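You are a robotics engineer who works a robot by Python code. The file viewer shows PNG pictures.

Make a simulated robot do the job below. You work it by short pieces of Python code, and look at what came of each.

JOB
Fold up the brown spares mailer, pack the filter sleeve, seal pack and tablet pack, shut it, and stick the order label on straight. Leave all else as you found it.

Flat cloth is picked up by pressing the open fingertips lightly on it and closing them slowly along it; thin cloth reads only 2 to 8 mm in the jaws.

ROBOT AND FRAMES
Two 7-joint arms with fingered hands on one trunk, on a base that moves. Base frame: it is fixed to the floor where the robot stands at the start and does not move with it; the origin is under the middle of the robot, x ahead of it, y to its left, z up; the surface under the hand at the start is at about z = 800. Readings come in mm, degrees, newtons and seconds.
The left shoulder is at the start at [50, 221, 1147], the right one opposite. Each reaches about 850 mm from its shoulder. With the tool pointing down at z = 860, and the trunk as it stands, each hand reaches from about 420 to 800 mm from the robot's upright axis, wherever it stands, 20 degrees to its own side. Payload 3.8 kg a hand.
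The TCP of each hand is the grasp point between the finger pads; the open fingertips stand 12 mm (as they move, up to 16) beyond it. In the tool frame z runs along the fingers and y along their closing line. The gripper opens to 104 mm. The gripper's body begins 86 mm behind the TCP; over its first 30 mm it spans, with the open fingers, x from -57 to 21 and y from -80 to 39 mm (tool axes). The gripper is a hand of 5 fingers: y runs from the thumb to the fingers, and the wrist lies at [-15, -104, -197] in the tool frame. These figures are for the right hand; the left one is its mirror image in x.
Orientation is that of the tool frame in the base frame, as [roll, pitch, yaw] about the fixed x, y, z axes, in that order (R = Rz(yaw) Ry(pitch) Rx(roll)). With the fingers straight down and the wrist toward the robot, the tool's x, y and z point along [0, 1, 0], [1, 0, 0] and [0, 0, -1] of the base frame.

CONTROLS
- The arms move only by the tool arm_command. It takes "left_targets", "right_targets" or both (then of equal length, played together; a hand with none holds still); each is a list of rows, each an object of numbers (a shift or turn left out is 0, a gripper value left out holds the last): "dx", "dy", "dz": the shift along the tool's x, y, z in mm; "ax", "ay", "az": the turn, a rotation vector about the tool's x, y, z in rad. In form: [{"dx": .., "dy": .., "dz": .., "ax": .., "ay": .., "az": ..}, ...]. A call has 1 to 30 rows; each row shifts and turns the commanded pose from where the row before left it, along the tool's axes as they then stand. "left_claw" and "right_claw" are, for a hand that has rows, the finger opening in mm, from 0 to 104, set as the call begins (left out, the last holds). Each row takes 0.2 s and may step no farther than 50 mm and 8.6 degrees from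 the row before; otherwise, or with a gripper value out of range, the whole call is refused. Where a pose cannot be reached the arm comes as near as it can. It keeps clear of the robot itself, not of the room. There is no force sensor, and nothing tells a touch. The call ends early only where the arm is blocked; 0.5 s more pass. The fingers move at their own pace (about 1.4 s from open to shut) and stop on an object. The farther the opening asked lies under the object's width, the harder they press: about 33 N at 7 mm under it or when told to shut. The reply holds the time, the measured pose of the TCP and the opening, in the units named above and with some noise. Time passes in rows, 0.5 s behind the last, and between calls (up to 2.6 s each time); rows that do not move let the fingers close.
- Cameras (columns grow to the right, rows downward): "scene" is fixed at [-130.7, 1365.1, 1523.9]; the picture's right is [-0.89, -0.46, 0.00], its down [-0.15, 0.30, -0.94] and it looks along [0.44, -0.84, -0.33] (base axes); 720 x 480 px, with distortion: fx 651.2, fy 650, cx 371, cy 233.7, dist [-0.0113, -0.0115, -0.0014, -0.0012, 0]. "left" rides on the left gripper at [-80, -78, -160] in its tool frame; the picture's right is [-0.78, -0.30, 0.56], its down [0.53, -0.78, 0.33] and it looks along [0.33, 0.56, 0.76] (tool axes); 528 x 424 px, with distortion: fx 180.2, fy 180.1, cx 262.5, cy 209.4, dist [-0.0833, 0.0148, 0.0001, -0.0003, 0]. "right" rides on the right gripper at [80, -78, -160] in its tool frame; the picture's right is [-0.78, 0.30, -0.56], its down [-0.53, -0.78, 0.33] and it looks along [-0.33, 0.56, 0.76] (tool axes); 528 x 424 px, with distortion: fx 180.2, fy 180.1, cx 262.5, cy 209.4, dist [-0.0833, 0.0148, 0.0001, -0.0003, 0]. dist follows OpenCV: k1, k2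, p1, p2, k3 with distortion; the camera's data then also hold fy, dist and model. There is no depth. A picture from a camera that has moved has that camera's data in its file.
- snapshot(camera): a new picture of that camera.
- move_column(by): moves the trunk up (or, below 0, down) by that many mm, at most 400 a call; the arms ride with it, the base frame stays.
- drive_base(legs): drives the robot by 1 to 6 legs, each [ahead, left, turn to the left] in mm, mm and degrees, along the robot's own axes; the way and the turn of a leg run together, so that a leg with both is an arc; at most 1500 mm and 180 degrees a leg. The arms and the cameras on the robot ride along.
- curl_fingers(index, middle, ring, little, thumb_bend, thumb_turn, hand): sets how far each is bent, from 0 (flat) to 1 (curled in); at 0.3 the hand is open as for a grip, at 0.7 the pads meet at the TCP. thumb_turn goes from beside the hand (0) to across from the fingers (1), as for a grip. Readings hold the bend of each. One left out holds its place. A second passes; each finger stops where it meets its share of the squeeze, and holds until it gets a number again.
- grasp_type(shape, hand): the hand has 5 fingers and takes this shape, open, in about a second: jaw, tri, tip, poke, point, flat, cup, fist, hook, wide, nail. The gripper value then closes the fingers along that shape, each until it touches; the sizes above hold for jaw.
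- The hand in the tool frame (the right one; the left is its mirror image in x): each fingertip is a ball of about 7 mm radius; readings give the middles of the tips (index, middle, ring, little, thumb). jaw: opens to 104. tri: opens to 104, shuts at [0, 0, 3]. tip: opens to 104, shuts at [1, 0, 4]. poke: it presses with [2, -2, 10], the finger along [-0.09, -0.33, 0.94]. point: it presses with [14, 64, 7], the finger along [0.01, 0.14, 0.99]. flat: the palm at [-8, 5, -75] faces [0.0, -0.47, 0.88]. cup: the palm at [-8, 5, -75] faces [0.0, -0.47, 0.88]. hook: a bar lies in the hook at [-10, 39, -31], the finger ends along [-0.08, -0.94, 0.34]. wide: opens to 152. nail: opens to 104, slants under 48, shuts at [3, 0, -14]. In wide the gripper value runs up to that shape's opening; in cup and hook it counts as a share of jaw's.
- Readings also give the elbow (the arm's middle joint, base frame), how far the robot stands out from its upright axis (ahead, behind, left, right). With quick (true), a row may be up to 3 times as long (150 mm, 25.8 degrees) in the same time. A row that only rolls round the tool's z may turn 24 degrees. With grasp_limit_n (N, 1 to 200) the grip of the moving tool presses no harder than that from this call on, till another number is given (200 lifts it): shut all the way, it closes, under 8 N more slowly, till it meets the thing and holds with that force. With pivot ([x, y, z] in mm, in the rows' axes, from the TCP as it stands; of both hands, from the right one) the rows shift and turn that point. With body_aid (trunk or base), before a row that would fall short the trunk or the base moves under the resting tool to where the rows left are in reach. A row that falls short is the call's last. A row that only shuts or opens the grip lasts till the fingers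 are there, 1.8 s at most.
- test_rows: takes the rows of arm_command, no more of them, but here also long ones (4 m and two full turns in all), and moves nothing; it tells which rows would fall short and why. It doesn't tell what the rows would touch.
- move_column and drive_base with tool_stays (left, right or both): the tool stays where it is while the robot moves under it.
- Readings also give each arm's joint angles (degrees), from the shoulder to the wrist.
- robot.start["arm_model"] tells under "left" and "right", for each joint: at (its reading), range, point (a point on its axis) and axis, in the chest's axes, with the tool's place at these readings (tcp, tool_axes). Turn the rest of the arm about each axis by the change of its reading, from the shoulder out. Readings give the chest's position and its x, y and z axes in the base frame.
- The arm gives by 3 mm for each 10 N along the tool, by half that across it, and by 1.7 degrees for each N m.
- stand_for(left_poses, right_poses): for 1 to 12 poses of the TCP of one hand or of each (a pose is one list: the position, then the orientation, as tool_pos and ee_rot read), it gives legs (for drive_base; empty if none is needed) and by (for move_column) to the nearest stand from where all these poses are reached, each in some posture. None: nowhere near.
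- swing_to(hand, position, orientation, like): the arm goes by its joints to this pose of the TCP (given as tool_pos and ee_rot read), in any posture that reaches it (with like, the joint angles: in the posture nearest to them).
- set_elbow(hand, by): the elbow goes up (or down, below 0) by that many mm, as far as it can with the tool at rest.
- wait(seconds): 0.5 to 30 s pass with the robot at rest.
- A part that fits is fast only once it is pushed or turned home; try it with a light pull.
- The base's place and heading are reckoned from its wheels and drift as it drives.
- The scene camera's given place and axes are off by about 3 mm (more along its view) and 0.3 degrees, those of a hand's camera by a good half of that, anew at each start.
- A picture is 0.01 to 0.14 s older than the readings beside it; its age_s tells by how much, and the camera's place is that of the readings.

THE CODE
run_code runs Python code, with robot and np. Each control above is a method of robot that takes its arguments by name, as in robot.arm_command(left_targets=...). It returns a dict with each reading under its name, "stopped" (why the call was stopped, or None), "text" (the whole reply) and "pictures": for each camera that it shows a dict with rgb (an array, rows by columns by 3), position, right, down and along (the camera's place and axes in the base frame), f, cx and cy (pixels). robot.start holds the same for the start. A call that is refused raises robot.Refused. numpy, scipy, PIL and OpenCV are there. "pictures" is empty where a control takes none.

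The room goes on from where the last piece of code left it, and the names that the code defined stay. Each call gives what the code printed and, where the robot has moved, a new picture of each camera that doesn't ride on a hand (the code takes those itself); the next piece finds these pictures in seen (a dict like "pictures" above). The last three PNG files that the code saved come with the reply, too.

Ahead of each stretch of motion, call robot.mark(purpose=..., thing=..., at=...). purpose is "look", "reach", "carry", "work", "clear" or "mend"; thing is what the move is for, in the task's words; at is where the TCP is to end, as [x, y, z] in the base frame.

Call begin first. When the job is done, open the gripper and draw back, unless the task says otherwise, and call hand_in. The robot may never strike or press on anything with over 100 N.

Request:
begin()

```text
The code runs in /workdir/runs/start0.
t: 0.0
left_tool_pos: [563.5, 132.7, 1002.6]
left_ee_rot: [179.9, 0.1, 90.0]
left_width: 103.7
left_shape: jaw
left_bend: [0.3, 0.3, 0.3, 0.3, 0.3, 0.97]
left_fingertips: [[-5.8, 57.9, 2.6], [10.8, 58.2, 4.1], [28.7, 60.1, 0.1], [42.4, 57.2, -19.2], [0.1, -59.2, 1.9]]
left_joint angles: [51.3, 10.2, -19.0, 106.9, 12.3, -109.1, 22.3]
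left_elbow: [269.1, 260.4, 955.8]
right_tool_pos: [429.7, -250.8, 988.6]
right_ee_rot: [179.9, -0.1, 89.9]
right_width: 103.4
right_shape: jaw
right_bend: [0.3, 0.3, 0.3, 0.3, 0.3, 0.97]
right_fingertips: [[6.2, 57.7, 2.4], [-11.6, 59.0, 3.7], [-28.2, 59.0, -0.5], [-43.2, 56.0, -18.4], [-0.1, -58.6, 2.4]]
right_joint angles: [-6.4, 104.3, 19.9, 137.8, 70.8, -61.9, 61.4]
right_elbow: [97.7, -503.6, 1219.0]
trunk travel left (down, up): [-225.0, 231.0]
robot x, y, heading: [1.1, -1.1, 0.1]
stands out: [639.0, 316.0, 325.0, 576.0]
chest position: [10.5, 0.1, 1153.4]
chest axes: [[0.99, 0.0, -0.1411], [0.0, 1.0, 0.0001], [0.1411, -0.0001, 0.99]]
at 0 s; pictures: scene
```

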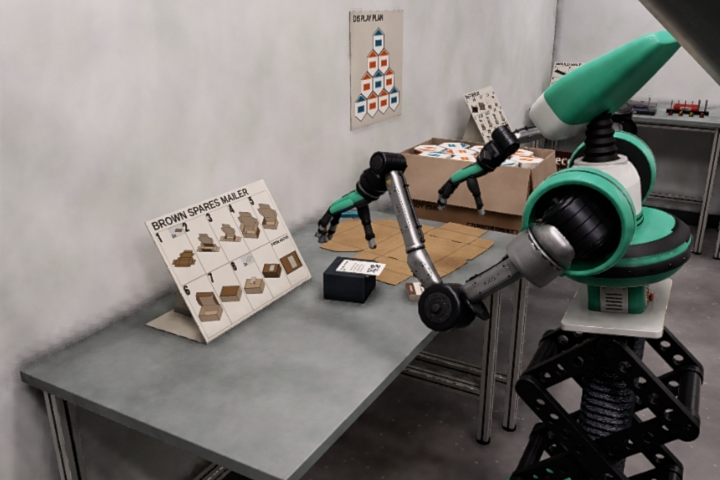

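```python
from PIL import Image
import cv2, json
print(robot.start.keys())
def save(p,name,scale=1,crop=None):
    im=Image.fromarray(p['rgb'] if isinstance(p,dict) else p)
    if crop: im=im.crop(crop)
    if scale!=1: im=im.resize((int(im.width*scale),int(im.height*scale)),Image.LANCZOS)
    im.save(name)
P={}
for c in ['scene','left','right']:
    r=robot.snapshot(camera=c)
    P[c]=r['pictures'][c]
    print({k:v for k,v in P[c].items() if k!='rgb'})
save(P['left'],'l.png',2); save(P['right'],'r.png',2); save(P['scene'],'s.png',4,(130,160,330,360))
print(robot.start['arm_model'])
print([m for m in dir(robot) if not m.startswith('_')])
```

```text
dict_keys(['stopped', 'text', 't', 'left_tool_pos', 'left_ee_rot', 'left_width', 'left_shape', 'left_bend', 'left_fingertips', 'left_joint angles', 'left_elbow', 'right_tool_pos', 'right_ee_rot', 'right_width', 'right_shape', 'right_bend', 'right_fingertips', 'right_joint angles', 'right_elbow', 'trunk travel left (down, up)', 'robot x, y, heading', 'stands out', 'chest position', 'chest axes', 'pictures', 'arm_model'])
{'position': array([-130.7, 1365.1, 1523.9]), 'right': array([-0.8863, -0.463 ,  0.    ]), 'down': array([-0.1543,  0.2954, -0.9428]), 'along': array([ 0.4366, -0.8357, -0.3332]), 'f': 651.2, 'cx': 371.0, 'cy': 233.7, 'fy': 650.0, 'dist': array([-0.0113, -0.0115, -0.0014, -0.0012,  0.    ]), 'model': 'radial', 'age_s': 0.086}
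{'position': array([ 485.7,   52.1, 1160.5]), 'right': array([-0.2973, -0.7764, -0.5557]), 'down': array([-0.7767,  0.5352, -0.3321]), 'along': array([ 0.5553,  0.3329, -0.7621]), 'f': 180.2, 'cx': 262.5, 'cy': 209.4, 'fy': 180.1, 'dist': array([-0.0833,  0.0148,  0.0001, -0.0003,  0.    ]), 'model': 'radial', 'age_s': 0.034}
{'position': array([ 352.6, -170.1, 1148.9]), 'right': array([ 0.2952, -0.7761,  0.5572]), 'down': array([-0.7778, -0.5339, -0.3316]), 'along': array([ 0.5549, -0.3355, -0.7613]), 'f': 180.2, 'cx': 262.5, 'cy': 209.4, 'fy': 180.1, 'dist': array([-0.0833,  0.0148,  0.0001, -0.0003,  0.    ]), 'model': 'radial', 'age_s': 0.044}
{'left': {'at': [51.32, 10.19, -19.02, 106.89, 12.32, -109.13, 22.3], 'range': [[-66.0, 170.0], [-23.0, 147.0], [-147.0, 147.0], [2.0, 144.0], [-164.0, 164.0], [-115.0, 115.0], [-172.0, 172.0]], 'point': [[39.7, 152.2, 0.2], [39.7, 221.2, 0.2], [107.0, 236.7, -53.7], [282.9, 263.3, -158.6], [350.5, 228.0, -80.7], [436.4, 148.1, 109.0], [475.4, 148.1, 70.1]], 'axis': [[0.0, -1.0, 0.0001], [0.6248, 0.0, 0.7808], [-0.7685, -0.1769, 0.6149], [-0.073, -0.9305, -0.359], [-0.3851, 0.3584, -0.8505], [-0.2677, -0.9253, -0.2687], [-0.7083, 0.0, 0.706]], 'slides': [False, False, False, False, False, False, False], 'tcp': [567.6, 133.1, -71.6], 'tool_axes': [[-0.0002, 1.0, -0.0001], [0.99, 0.0002, 0.1408], [0.1408, -0.0001, -0.99]]}, 'right': {'at': [-6.44, 104.34, 19.87, 137.76, 70.79, -61.89, 61.36], 'range': [[-66.0, 170.0], [-23.0, 147.0], [-147.0, 147.0], [2.0, 144.0], [-164.0, 164.0], [-115.0, 115.0], [-172.0, 172.0]], 'point': [[39.7, -152.0, 0.2], [39.7, -221.0, 0.2], [42.1, -305.9, 21.8], [76.5, -501.5, 78.7], [164.7, -437.7, 85.0], [305.8, -265.1, 77.6], [344.8, -265.1, 38.8]], 'axis': [[0.0, -1.0, 0.0001], [-0.9937, 0.0, 0.1119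], [0.0277, -0.9688, 0.2462], [-0.2357, 0.233, 0.9435], [0.6325, 0.7738, -0.0331], [0.6192, -0.4795, 0.6218], [0.7084, -0.0005, -0.7058]], 'slides': [False, False, False, False, False, False, False], 'tcp': [437.0, -250.2, -103.0], 'tool_axes': [[0.0006, 1.0, -0.0001], [0.99, -0.0005, 0.141], [0.141, -0.0002, -0.99]]}}
['Refused', 'start']
at 0 s; pictures: l.png, r.png, s.png
```

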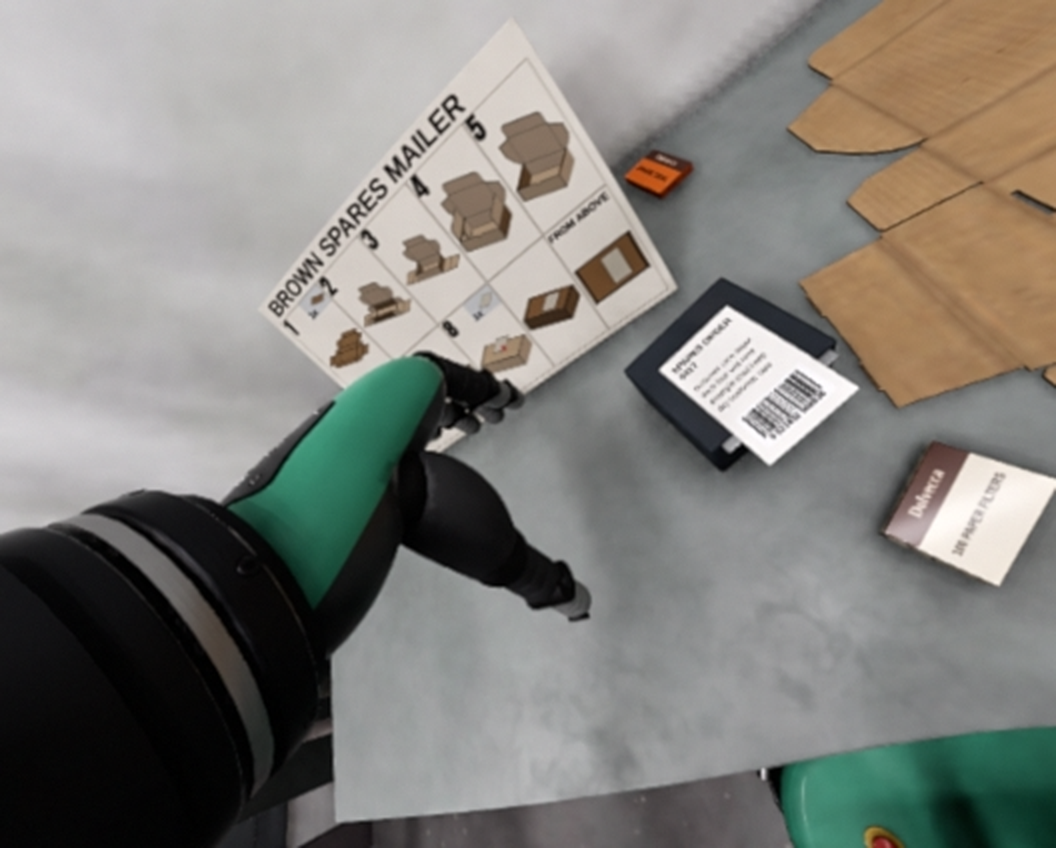

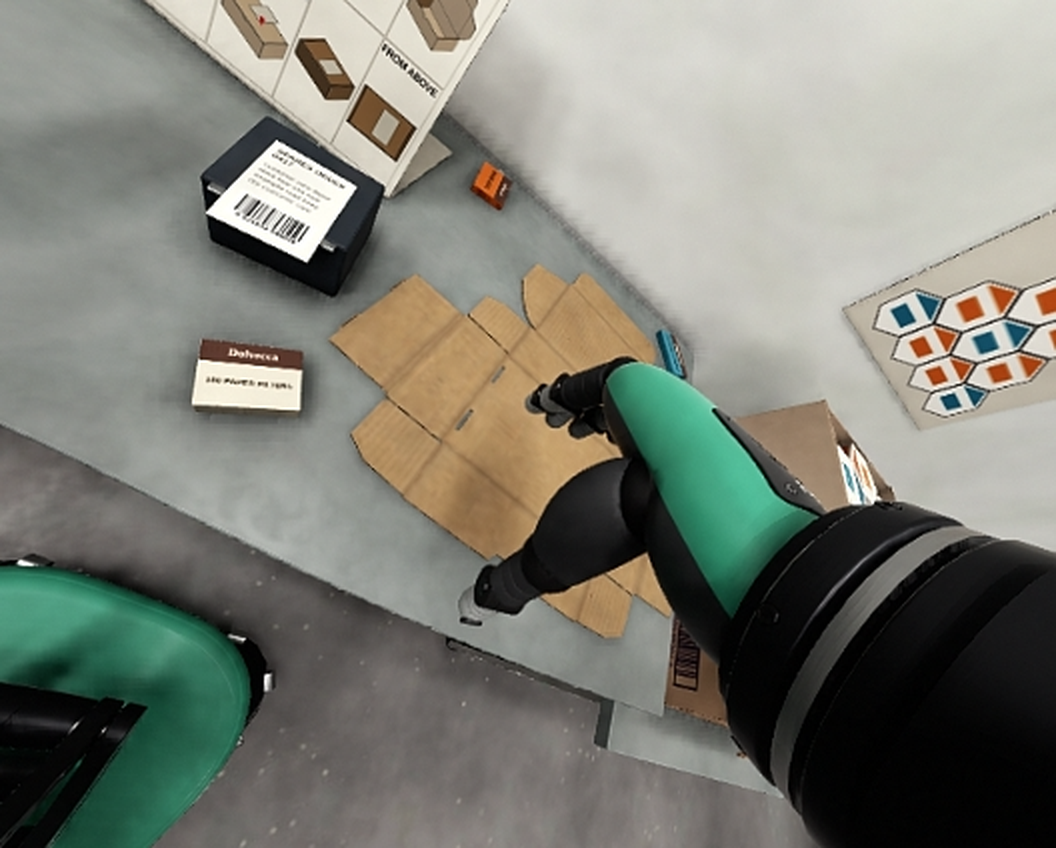

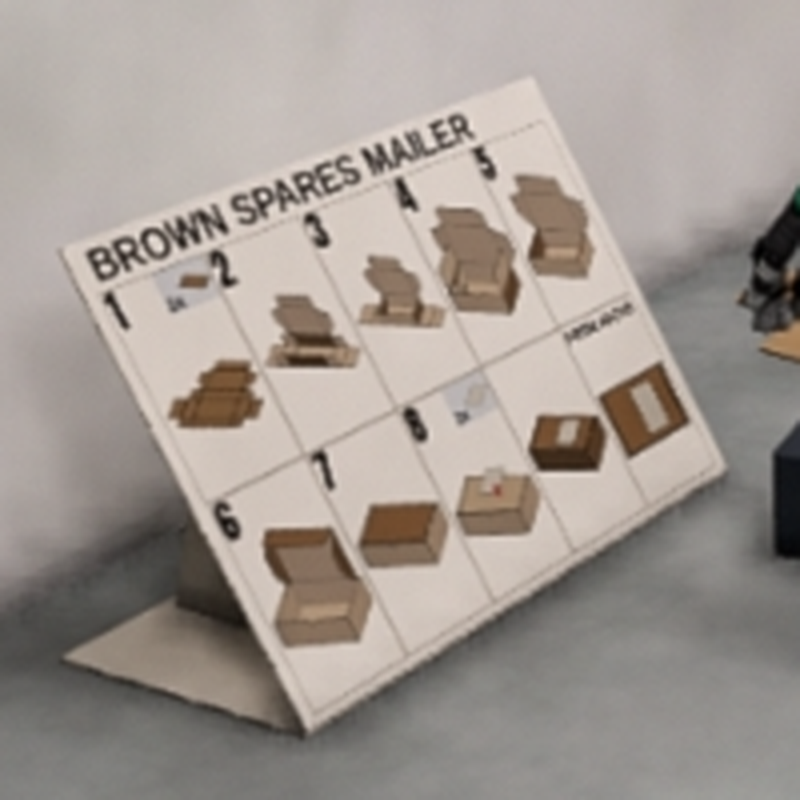

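```python
from scipy.spatial.transform import Rotation as Rot
def camR(p):
    R=np.array([p['right'],p['down'],p['along']],float)
    u,s,vt=np.linalg.svd(R); return u@vt
def Kd(p):
    return np.array([[p['f'],0,p['cx']],[0,p['fy'],p['cy']],[0,0,1.]]),np.array(p['dist'],float)
def proj(p,X):
    X=np.asarray(X,float); sh=X.shape[:-1]
    c=(X.reshape(-1,3)-p['position'])@camR(p).T
    z=np.where(c[:,2]>1,c[:,2],np.nan)
    x=c[:,0]/z;y=c[:,1]/z
    k1,k2,p1,p2,k3=p['dist']; r2=x*x+y*y
    f=1+k1*r2+k2*r2**2+k3*r2**3
    xd=x*f+2*p1*x*y+p2*(r2+2*x*x); yd=y*f+p1*(r2+2*y*y)+2*p2*x*y
    return np.stack([p['f']*xd+p['cx'],p['fy']*yd+p['cy']],-1).reshape(*sh,2)
def ray(p,uv):
    K,d=Kd(p)
    n=cv2.undistortPointsIter(np.array(uv,float).reshape(-1,1,2),K,d,None,None,(3,100,1e-9)).reshape(-1,2)
    v=np.c_[n,np.ones(len(n))]@camR(p)
    return v/np.linalg.norm(v,axis=1,keepdims=True)
def bp(p,uv,z=800):
    v=ray(p,uv); t=(z-p['position'][2])/v[:,2]
    return p['position']+v*t[:,None]
def tri(obs):
    A=np.zeros((3,3));b=np.zeros(3)
    for p,uv in obs:
        v=ray(p,[uv])[0]; M=np.eye(3)-np.outer(v,v); A+=M;b+=M@p['position']
    X=np.linalg.solve(A,b)
    return X,[np.round(proj(p,X)-uv,1) for p,uv in obs]
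def snap(c,n=4):
    ps=[robot.snapshot(camera=c)['pictures'][c] for i in range(n)]
    p=dict(ps[-1]); p['rgb']=np.mean([q['rgb'].astype(float) for q in ps],0).round().astype(np.uint8)
    for k in ['position','right','down','along']: p[k]=np.mean([q[k] for q in ps],0)
    return p
def ortho(p,x0,x1,y0,y1,z=800,s=2,grid=50,name=None):
    # image up = +x, image left = +y
    H=int((x1-x0)*s);W=int((y1-y0)*s)
    xs=x1-np.arange(H)/s; ys=y1-np.arange(W)/s
    X=np.stack([np.repeat(xs[:,None],W,1),np.repeat(ys[None],H,0),np.full((H,W),z)],-1)
    uv=np.nan_to_num(proj(p,X),nan=-10).astype(np.float32)
    im=cv2.remap(p['rgb'],uv[...,0],uv[...,1],cv2.INTER_CUBIC)
    im=np.ascontiguousarray(im)
    if grid:
        ov=im.copy()
        for x in np.arange(np.ceil(x0/grid)*grid,x1,grid):
            r=int(round((x1-x)*s)); cv2.line(ov,(0,r),(W,r),(0,255,255),1); cv2.putText(im,str(int(x)),(2,r-2),0,0.45,(255,255,0),1);cv2.putText(ov,str(int(x)),(2,r-2),0,0.45,(255,255,0),1)
        for y in np.arange(np.ceil(y0/grid)*grid,y1,grid):
            c=int(round((y1-y)*s)); cv2.line(ov,(c,0),(c,H),(0,255,255),1); cv2.putText(im,str(int(y)),(c+2,12),0,0.45,(255,255,0),1);cv2.putText(ov,str(int(y)),(c+2,12),0,0.45,(255,255,0),1)
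        im=cv2.addWeighted(im,0.75,ov,0.25,0)
    if name: Image.fromarray(im).save(name)
    return im
P0={c:snap(c,8) for c in ['scene','left','right']}
for c in P0: ortho(P0[c],280,900,-560,240,s=1.6,name='o_%s.png'%c)
```

```text
at 0 s; pictures: o_scene.png, o_left.png, o_right.png
```

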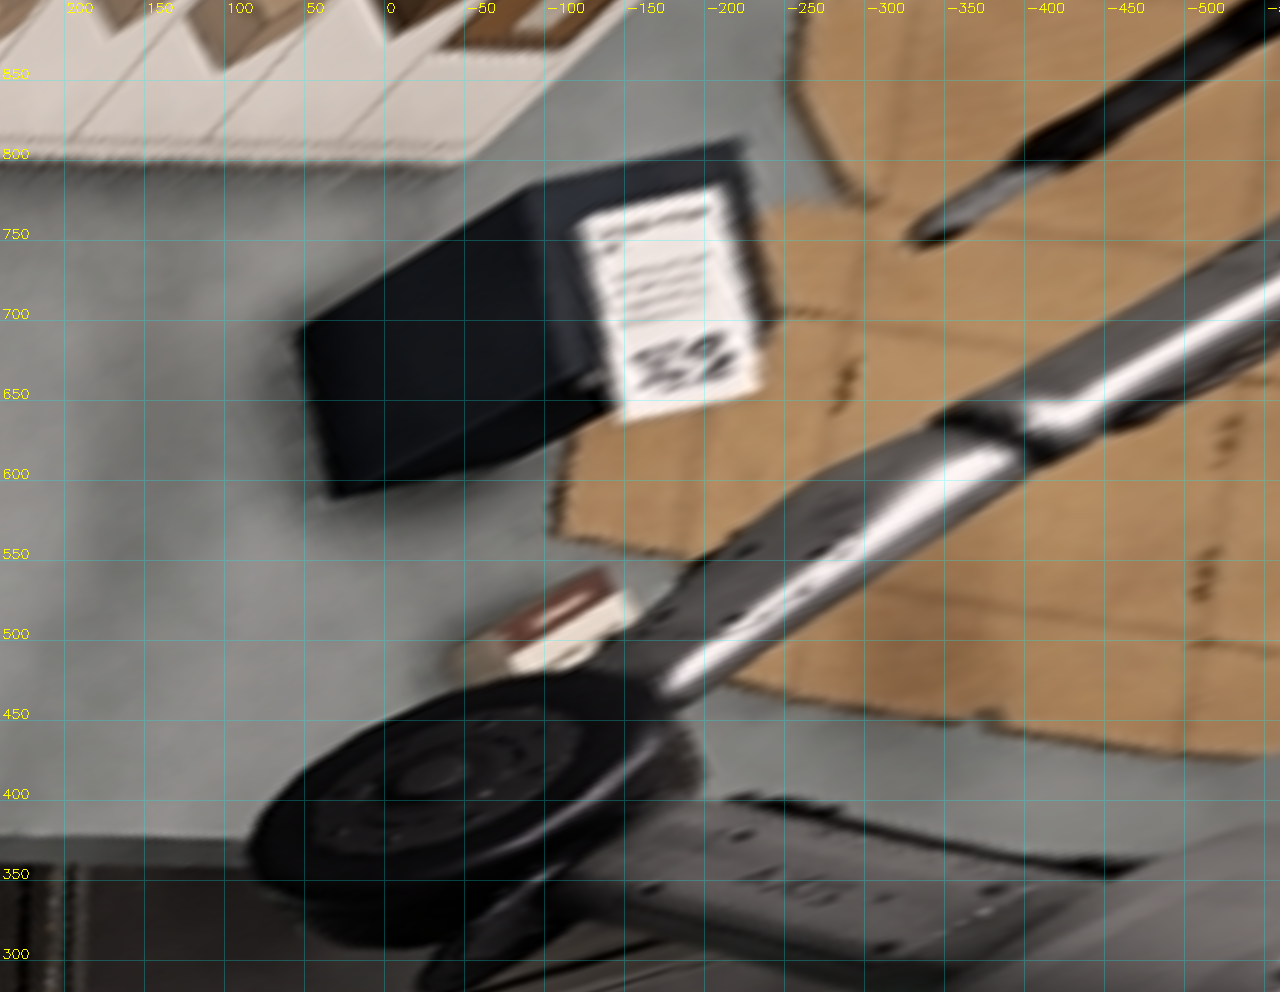

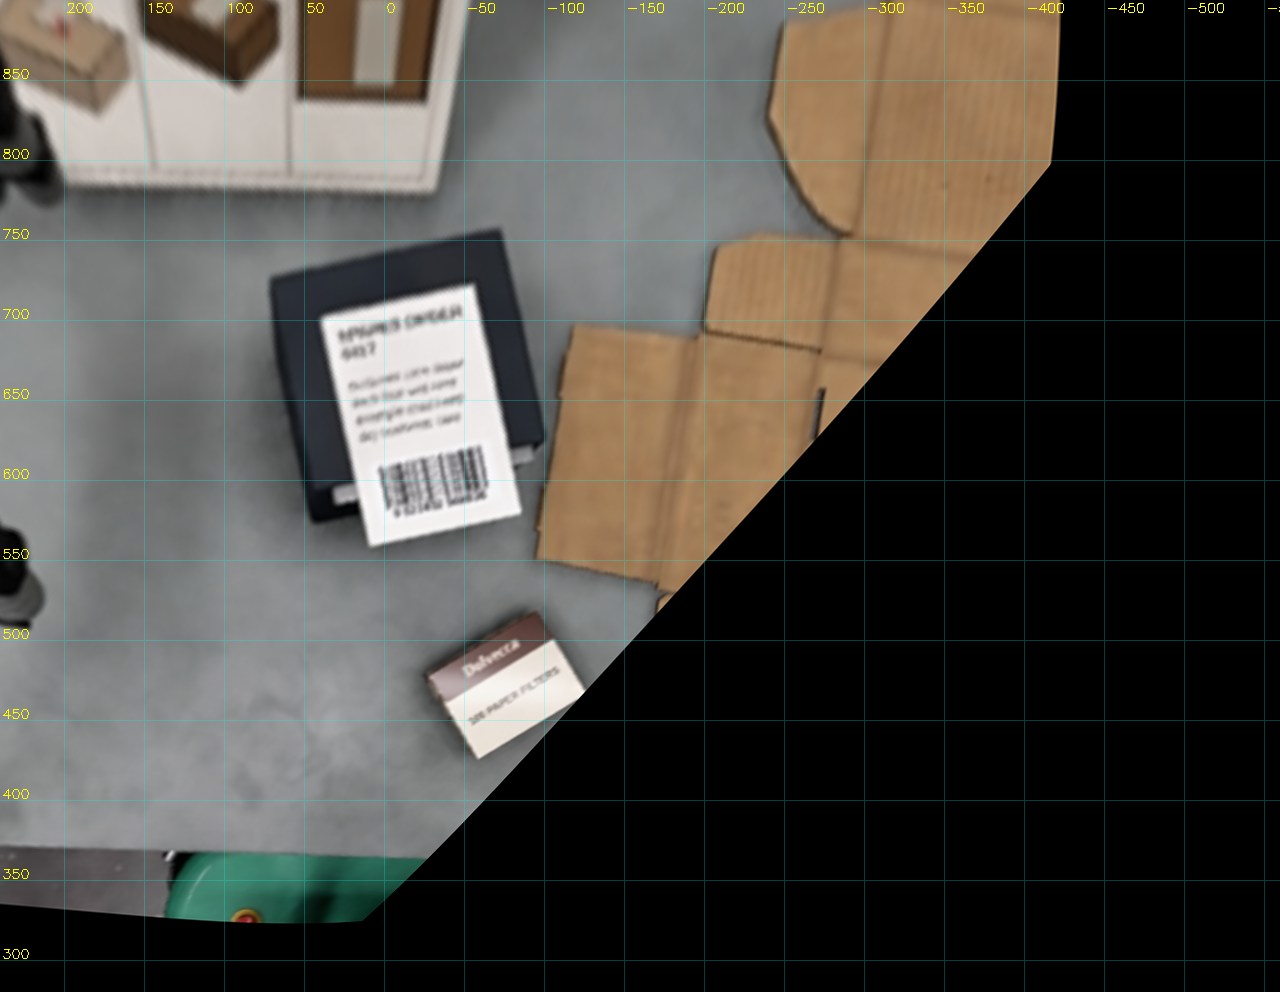

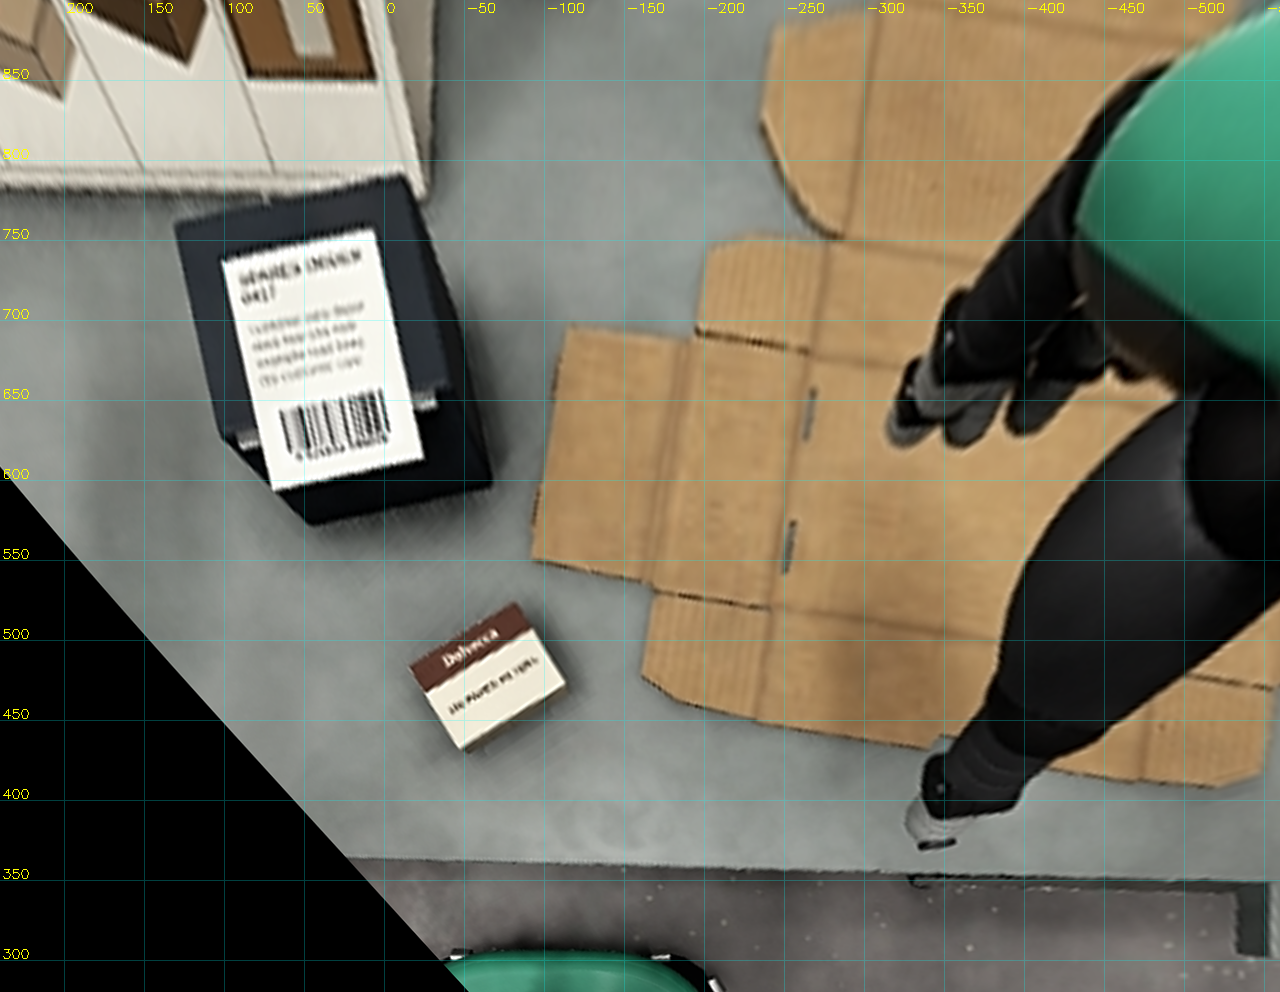

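```python
def o2w(px,py,x1=900,y1=240,s=1.6,z=800): return np.array([x1-py/s,y1-px/s,z])
def obs(c,px,py): return (P0[c],proj(P0[c],o2w(px,py)))
print(tri([obs('scene',553,535),obs('left',537,558),obs('right',532,557)]))
print(tri([obs('left',574,323),obs('right',567,324)]))
print(tri([obs('scene',842,388),obs('left',819,412),obs('right',810,414)]))
print(tri([obs('scene',1205,575),]+[obs('scene',1205,575)]) if 0 else '')
print('label',tri([obs('scene',578,220),obs('left',321,318),obs('right',221,262)]))
print('label',tri([obs('scene',722,185),obs('left',473,285),obs('right',374,230)]))
print('label',tri([obs('scene',763,388),obs('left',521,513),obs('right',424,458)]))
print('label',tri([obs('scene',619,423),obs('left',370,546),obs('right',273,491)]))
print('filter',tri([obs('scene',602,568),obs('left',535,612),obs('right',517,603)]))
print('filter',tri([obs('left',478,758),obs('right',461,749)]))
print('disp base',tri([obs('scene',332,497),obs('left',313,522),obs('right',311,526)]))
save(P0['scene'],'s.png',5,(300,170,520,320))
for c in ['left','right']: ortho(P0[c],600,1150,-750,50,z=808,s=1.6,name='o_%s.png'%c)
```

```text
(array([552.9426368 , -92.51675118, 805.31586482]), [array([2.2, 0.8]), array([-2., -1.]), array([ 0.7, -1.7])])
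(array([ 693.98549897, -115.55540477,  805.02495527]), [array([0. , 0.6]), array([ 0.4, -0.2])])
(array([ 641.16099505, -264.56008769,  807.23553326]), [array([1.8, 1.1]), array([-2.1, -0. ]), array([ 0.9, -1.6])])

label (array([657.87662413,  43.63631423, 876.85437458]), [array([1.9, 1.6]), array([-1.5, -0.5]), array([ 1.5, -1.7])])
label (array([673.75259813, -31.45097216, 878.06517141]), [array([2.1, 2. ]), array([-1.5, -0.8]), array([ 1.5, -2.2])])
label (array([561.29312224, -55.36197072, 878.77885685]), [array([2.4, 1.6]), array([-1.5, -1.3]), array([ 1.2, -3. ])])
label (array([545.35044426,  18.86560249, 876.98768927]), [array([2.2, 1.3]), array([-1.6, -1. ]), array([ 1.3, -2.6])])
filter (array([517.04591882, -86.33246146, 821.95819322]), [array([1.9, 1.1]), array([-0.3, -1.2]), array([ 0.5, -2.5])])
filter (array([428.57465197, -53.76625735, 815.69104008]), [array([0.1, 0.3]), array([ 0.2, -0.1])])
disp base (array([574.95494969,  45.47112443, 804.28091562]), [array([2.6, 1.6]), array([-1.2, -0.8]), array([ 1.3, -2.6])])
at 0 s; pictures: s.png, o_left.png, o_right.png
```

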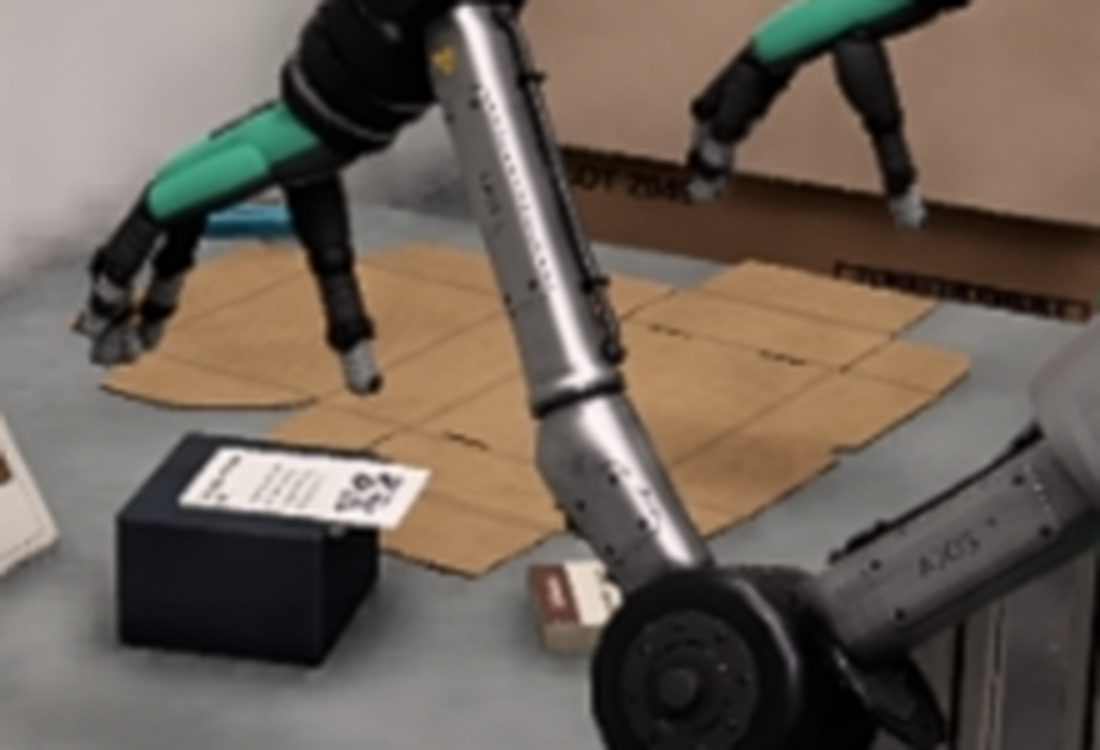

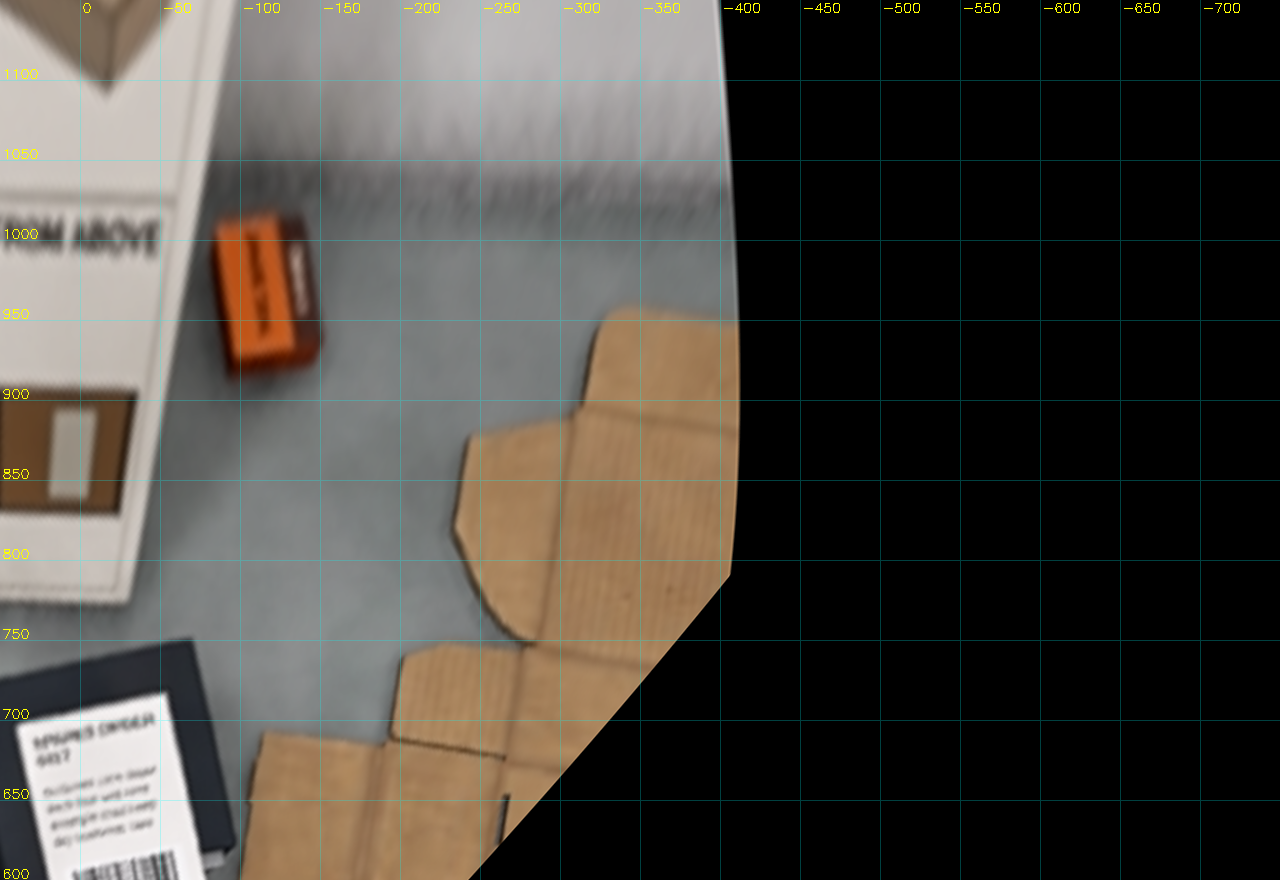

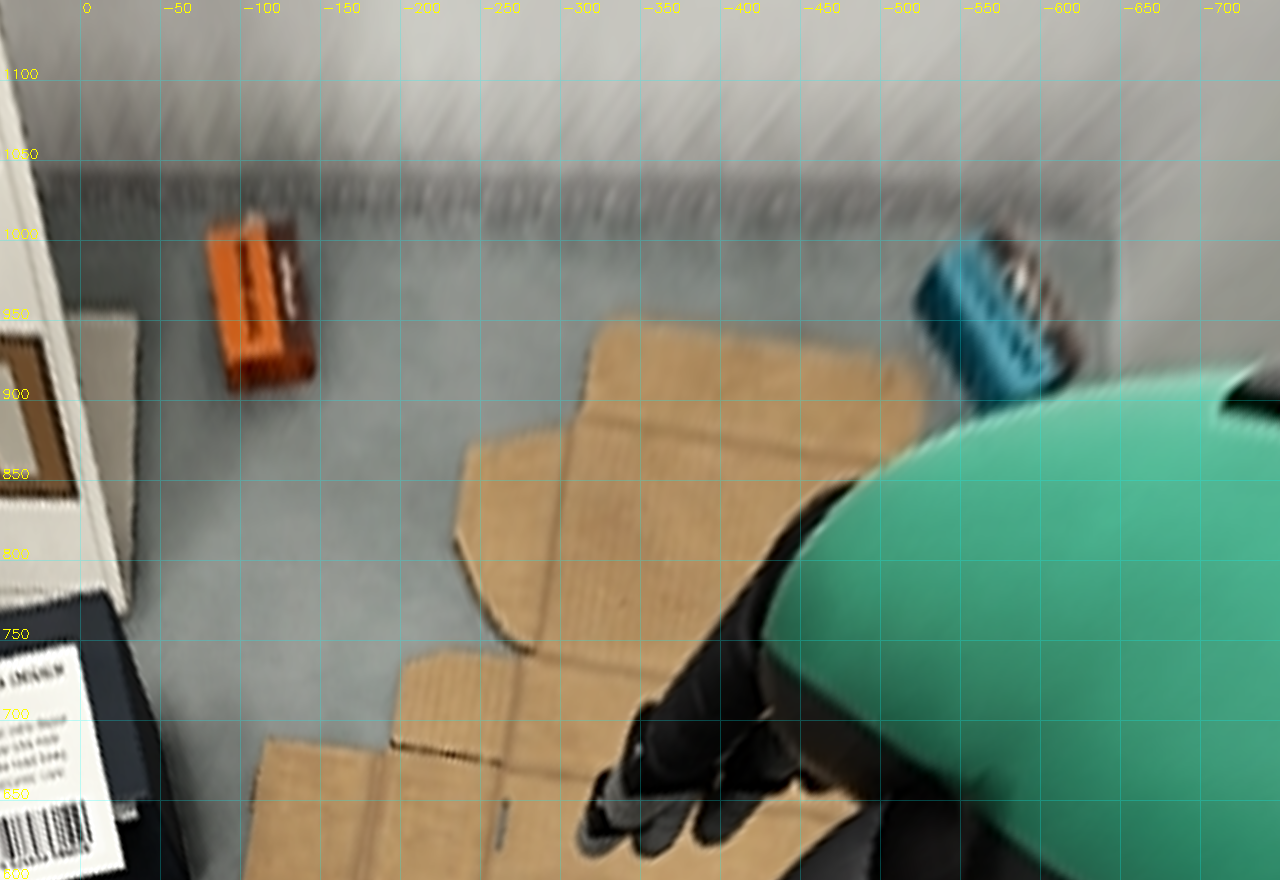

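```python
P0={c:snap(c,16) for c in ['scene','left','right']}
sc=P0['scene'];L=P0['left']
TL=tri([(sc,(130+58/4,160+250/4)),(L,(259/2,309/2))]);TR=tri([(sc,(130+532/4,160+77/4)),(L,(511/2,17/2))]);BR=tri([(sc,(130+727/4,160+472/4)),(L,(677/2,289/2))])
print(TL,TR,BR)
def planeview(p,O,U,V,w,h,s=3):
    a=np.arange(int(w*s))/s;b=np.arange(int(h*s))/s
    X=O+a[None,:,None]*U+b[:,None,None]*V
    uv=np.nan_to_num(proj(p,X),nan=-10).astype(np.float32)
    return cv2.remap(p['rgb'],uv[...,0],uv[...,1],cv2.INTER_LANCZOS4)
U=TR[0]-TL[0];V=BR[0]-TR[0];w=np.linalg.norm(U);h=np.linalg.norm(V);print(w,h)
for c in P0:
    save(planeview(P0[c],TL[0],U/w,V/h,w,h,3.2),'c_%s.png'%c)
```

```text
(array([ 942.97485978,  388.54464468, 1065.10022495]), [array([0.3, 1.4]), array([-1.1, -0.9])]) (array([ 934.33764684,  -34.44316888, 1066.39437542]), [array([0.1, 1.2]), array([-0.9, -2.2])]) (array([778.76606764, -28.78466252, 805.53712356]), [array([1.2, 0.9]), array([-1.3, -1.2])])
423.07796762035963 303.77794652871324
at 0 s; pictures: c_scene.png, c_left.png, c_right.png
```

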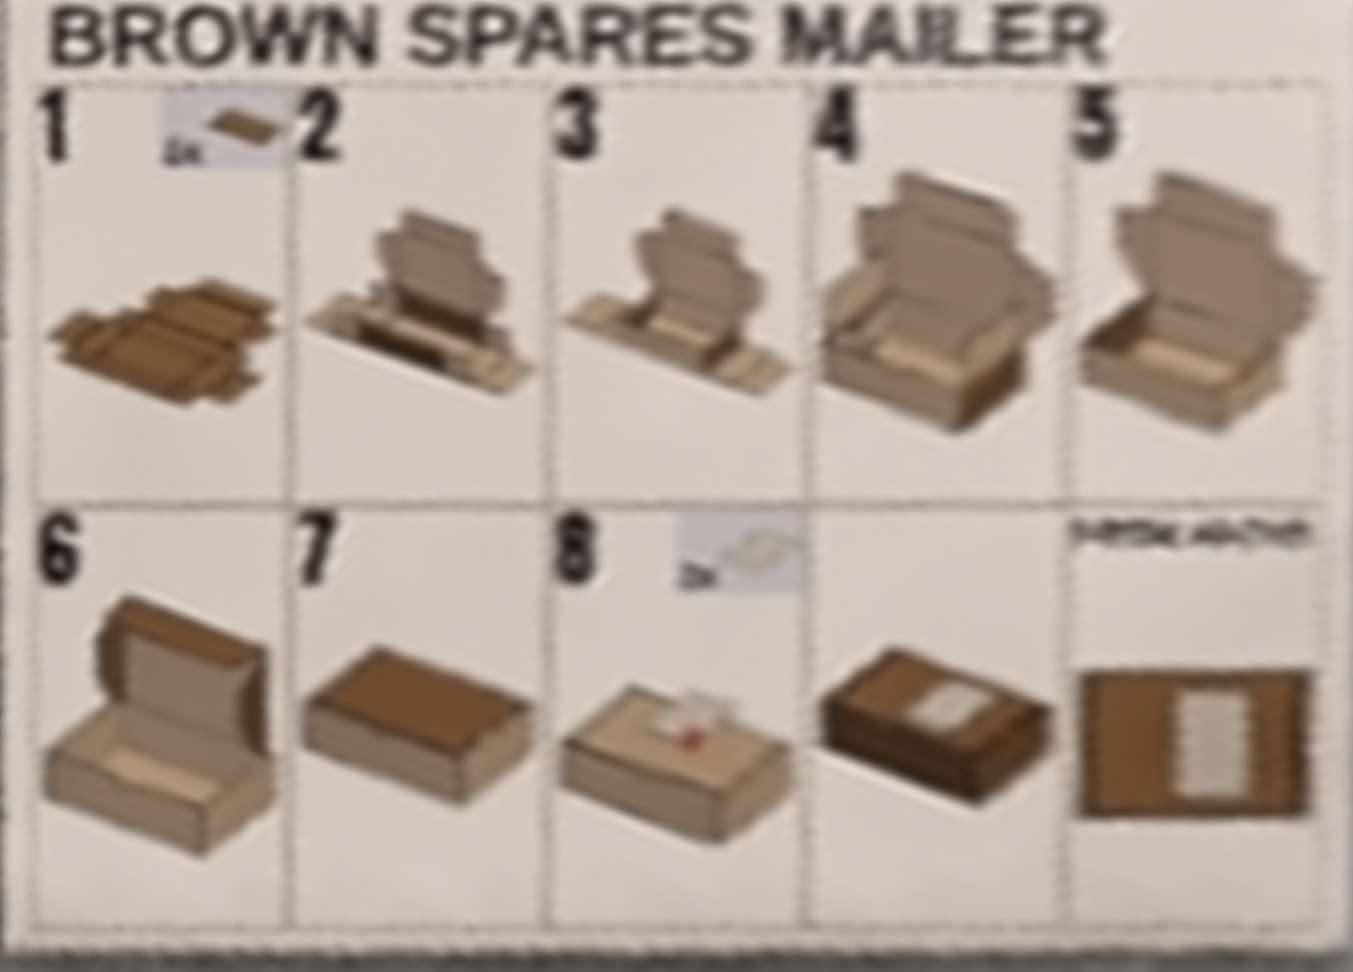

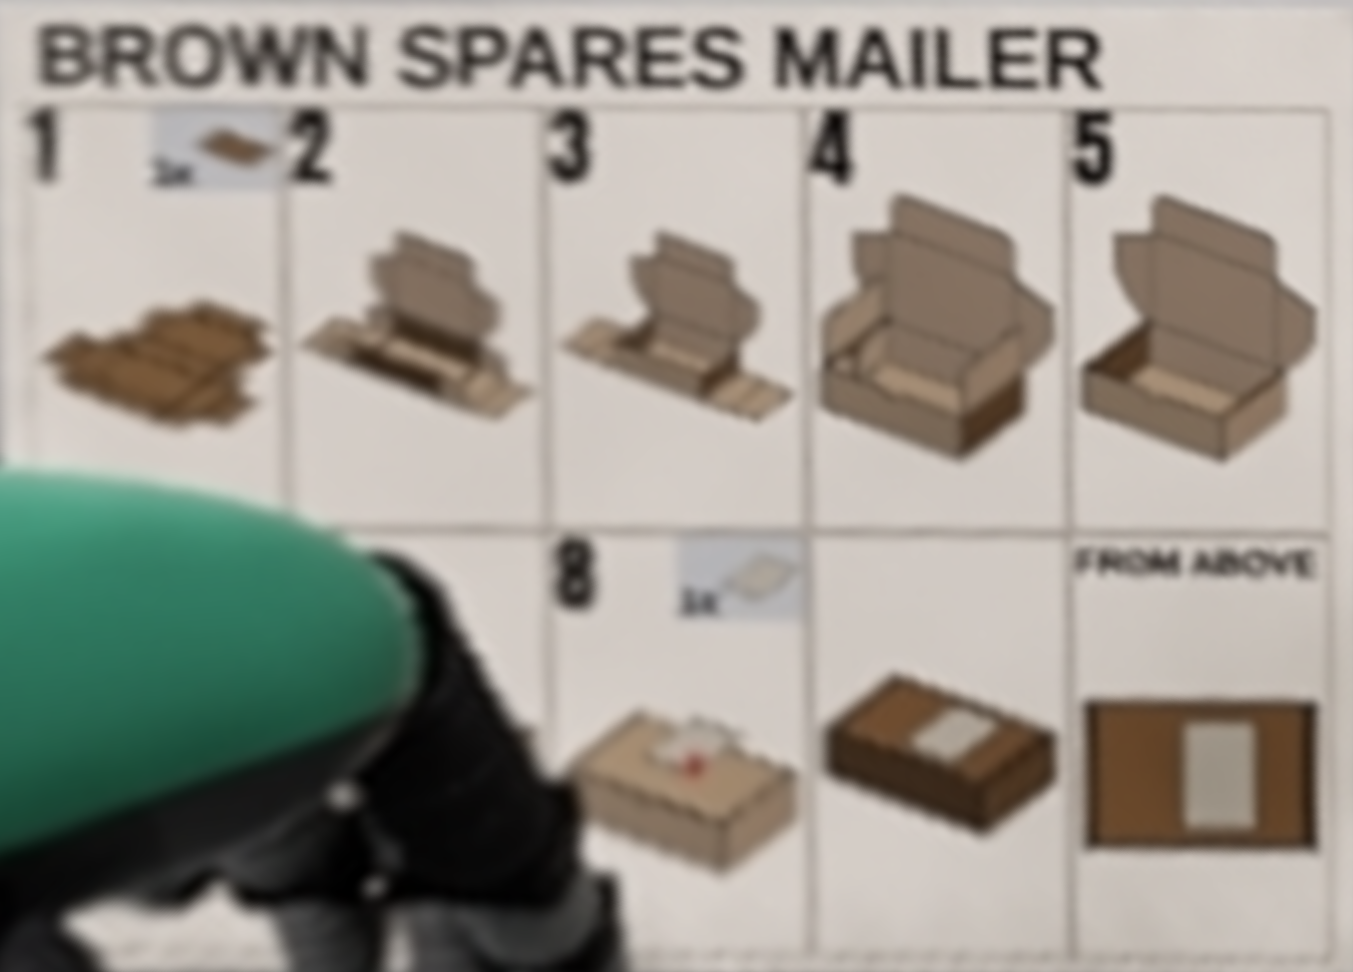

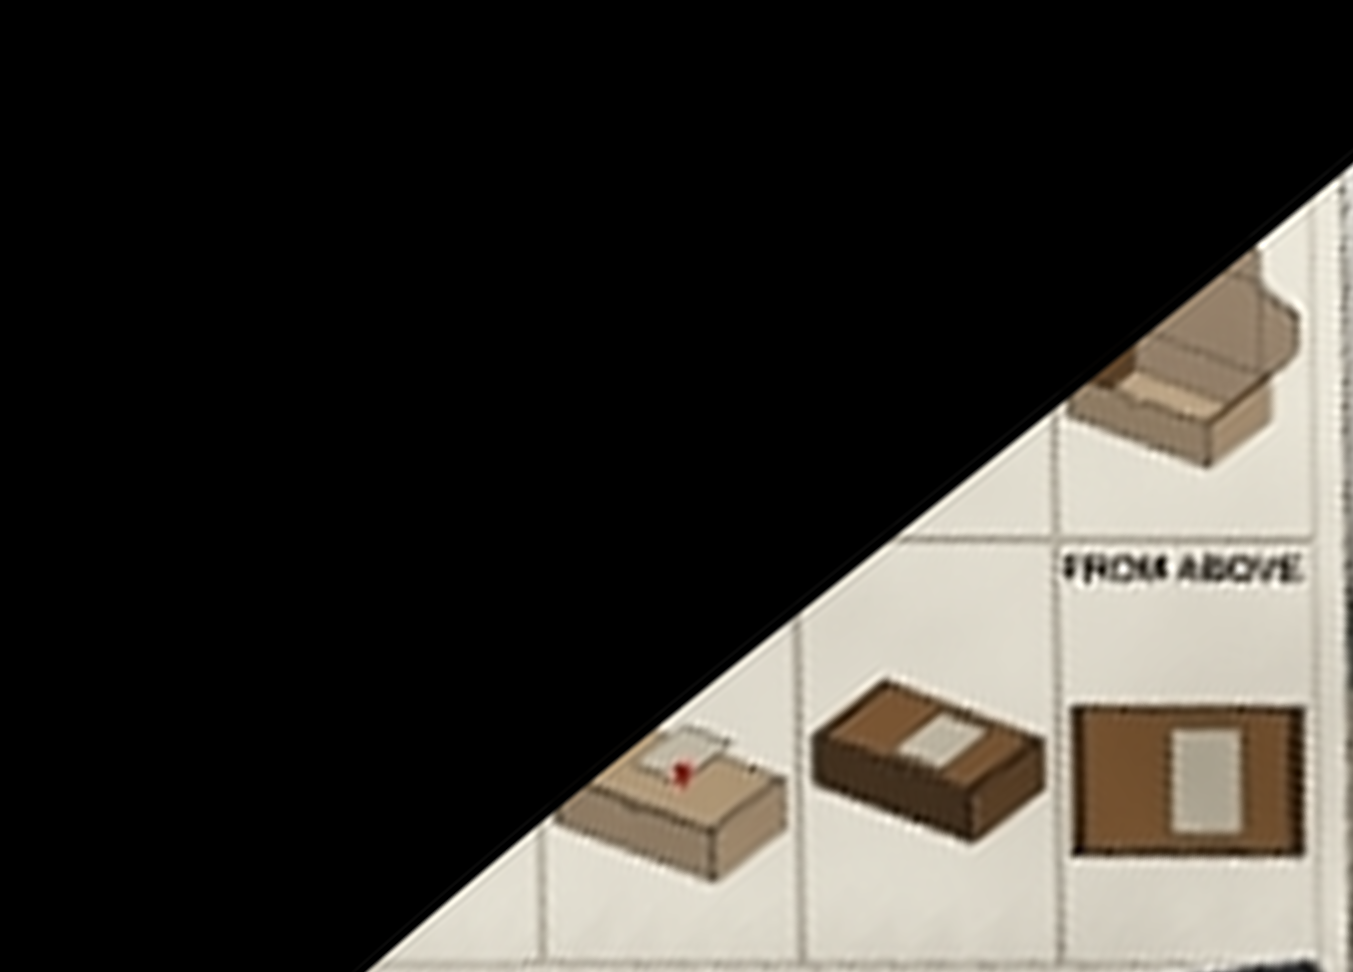

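```python
def frame(cx,cy,th,z=805):
    t=np.radians(th)
    # u = to the right, v = to the back, w = up
    return dict(O=np.array([cx,cy,z],float),R=np.array([[np.sin(t),-np.cos(t),0],[np.cos(t),np.sin(t),0],[0,0,1]]).T)
def B2W(F,p): return F['O']+np.asarray(p,float)@F['R'].T
def W2B(F,p): return (np.asarray(p,float)-F['O'])@F['R']
def orthoB(p,F,u0,u1,v0,v1,w=0,s=2,grid=20,name=None):
    H=int((v1-v0)*s);W=int((u1-u0)*s)
    us=u0+np.arange(W)/s; vs=v1-np.arange(H)/s
    X=B2W(F,np.stack([np.repeat(us[None],H,0),np.repeat(vs[:,None],W,1),np.full((H,W),w)],-1))
    uv=np.nan_to_num(proj(p,X),nan=-10).astype(np.float32)
    im=np.ascontiguousarray(cv2.remap(p['rgb'],uv[...,0],uv[...,1],cv2.INTER_CUBIC))
    if grid:
        ov=im.copy()
        for v in np.arange(np.ceil(v0/grid)*grid,v1,grid):
            r=int(round((v1-v)*s)); cv2.line(ov,(0,r),(W,r),(0,255,255),1)
        for u in np.arange(np.ceil(u0/grid)*grid,u1,grid):
            c=int(round((u-u0)*s)); cv2.line(ov,(c,0),(c,H),(0,255,255),1)
        im=cv2.addWeighted(im,0.85,ov,0.15,0)
        for v in np.arange(np.ceil(v0/grid)*grid,v1,grid):
            cv2.putText(im,str(int(v)),(2,int(round((v1-v)*s))+4),0,0.4,(255,255,0),1)
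        for u in np.arange(np.ceil(u0/grid)*grid,u1,grid):
            cv2.putText(im,str(int(u)),(int(round((u-u0)*s))-12,12),0,0.4,(255,255,0),1)
    if name: Image.fromarray(im).save(name)
    return im
F=frame(582,-367,-7.5)
orthoB(P0['right'],F,-300,300,-200,400,s=2.2,name='a.png')
orthoB(P0['scene'],F,-300,300,-200,400,s=2.2,w=5,name='b.png')
orthoB(P0['left'],F,-300,0,-120,400,s=2.5,name='c.png')
```

```text
at 0 s; pictures: a.png, b.png, c.png
```

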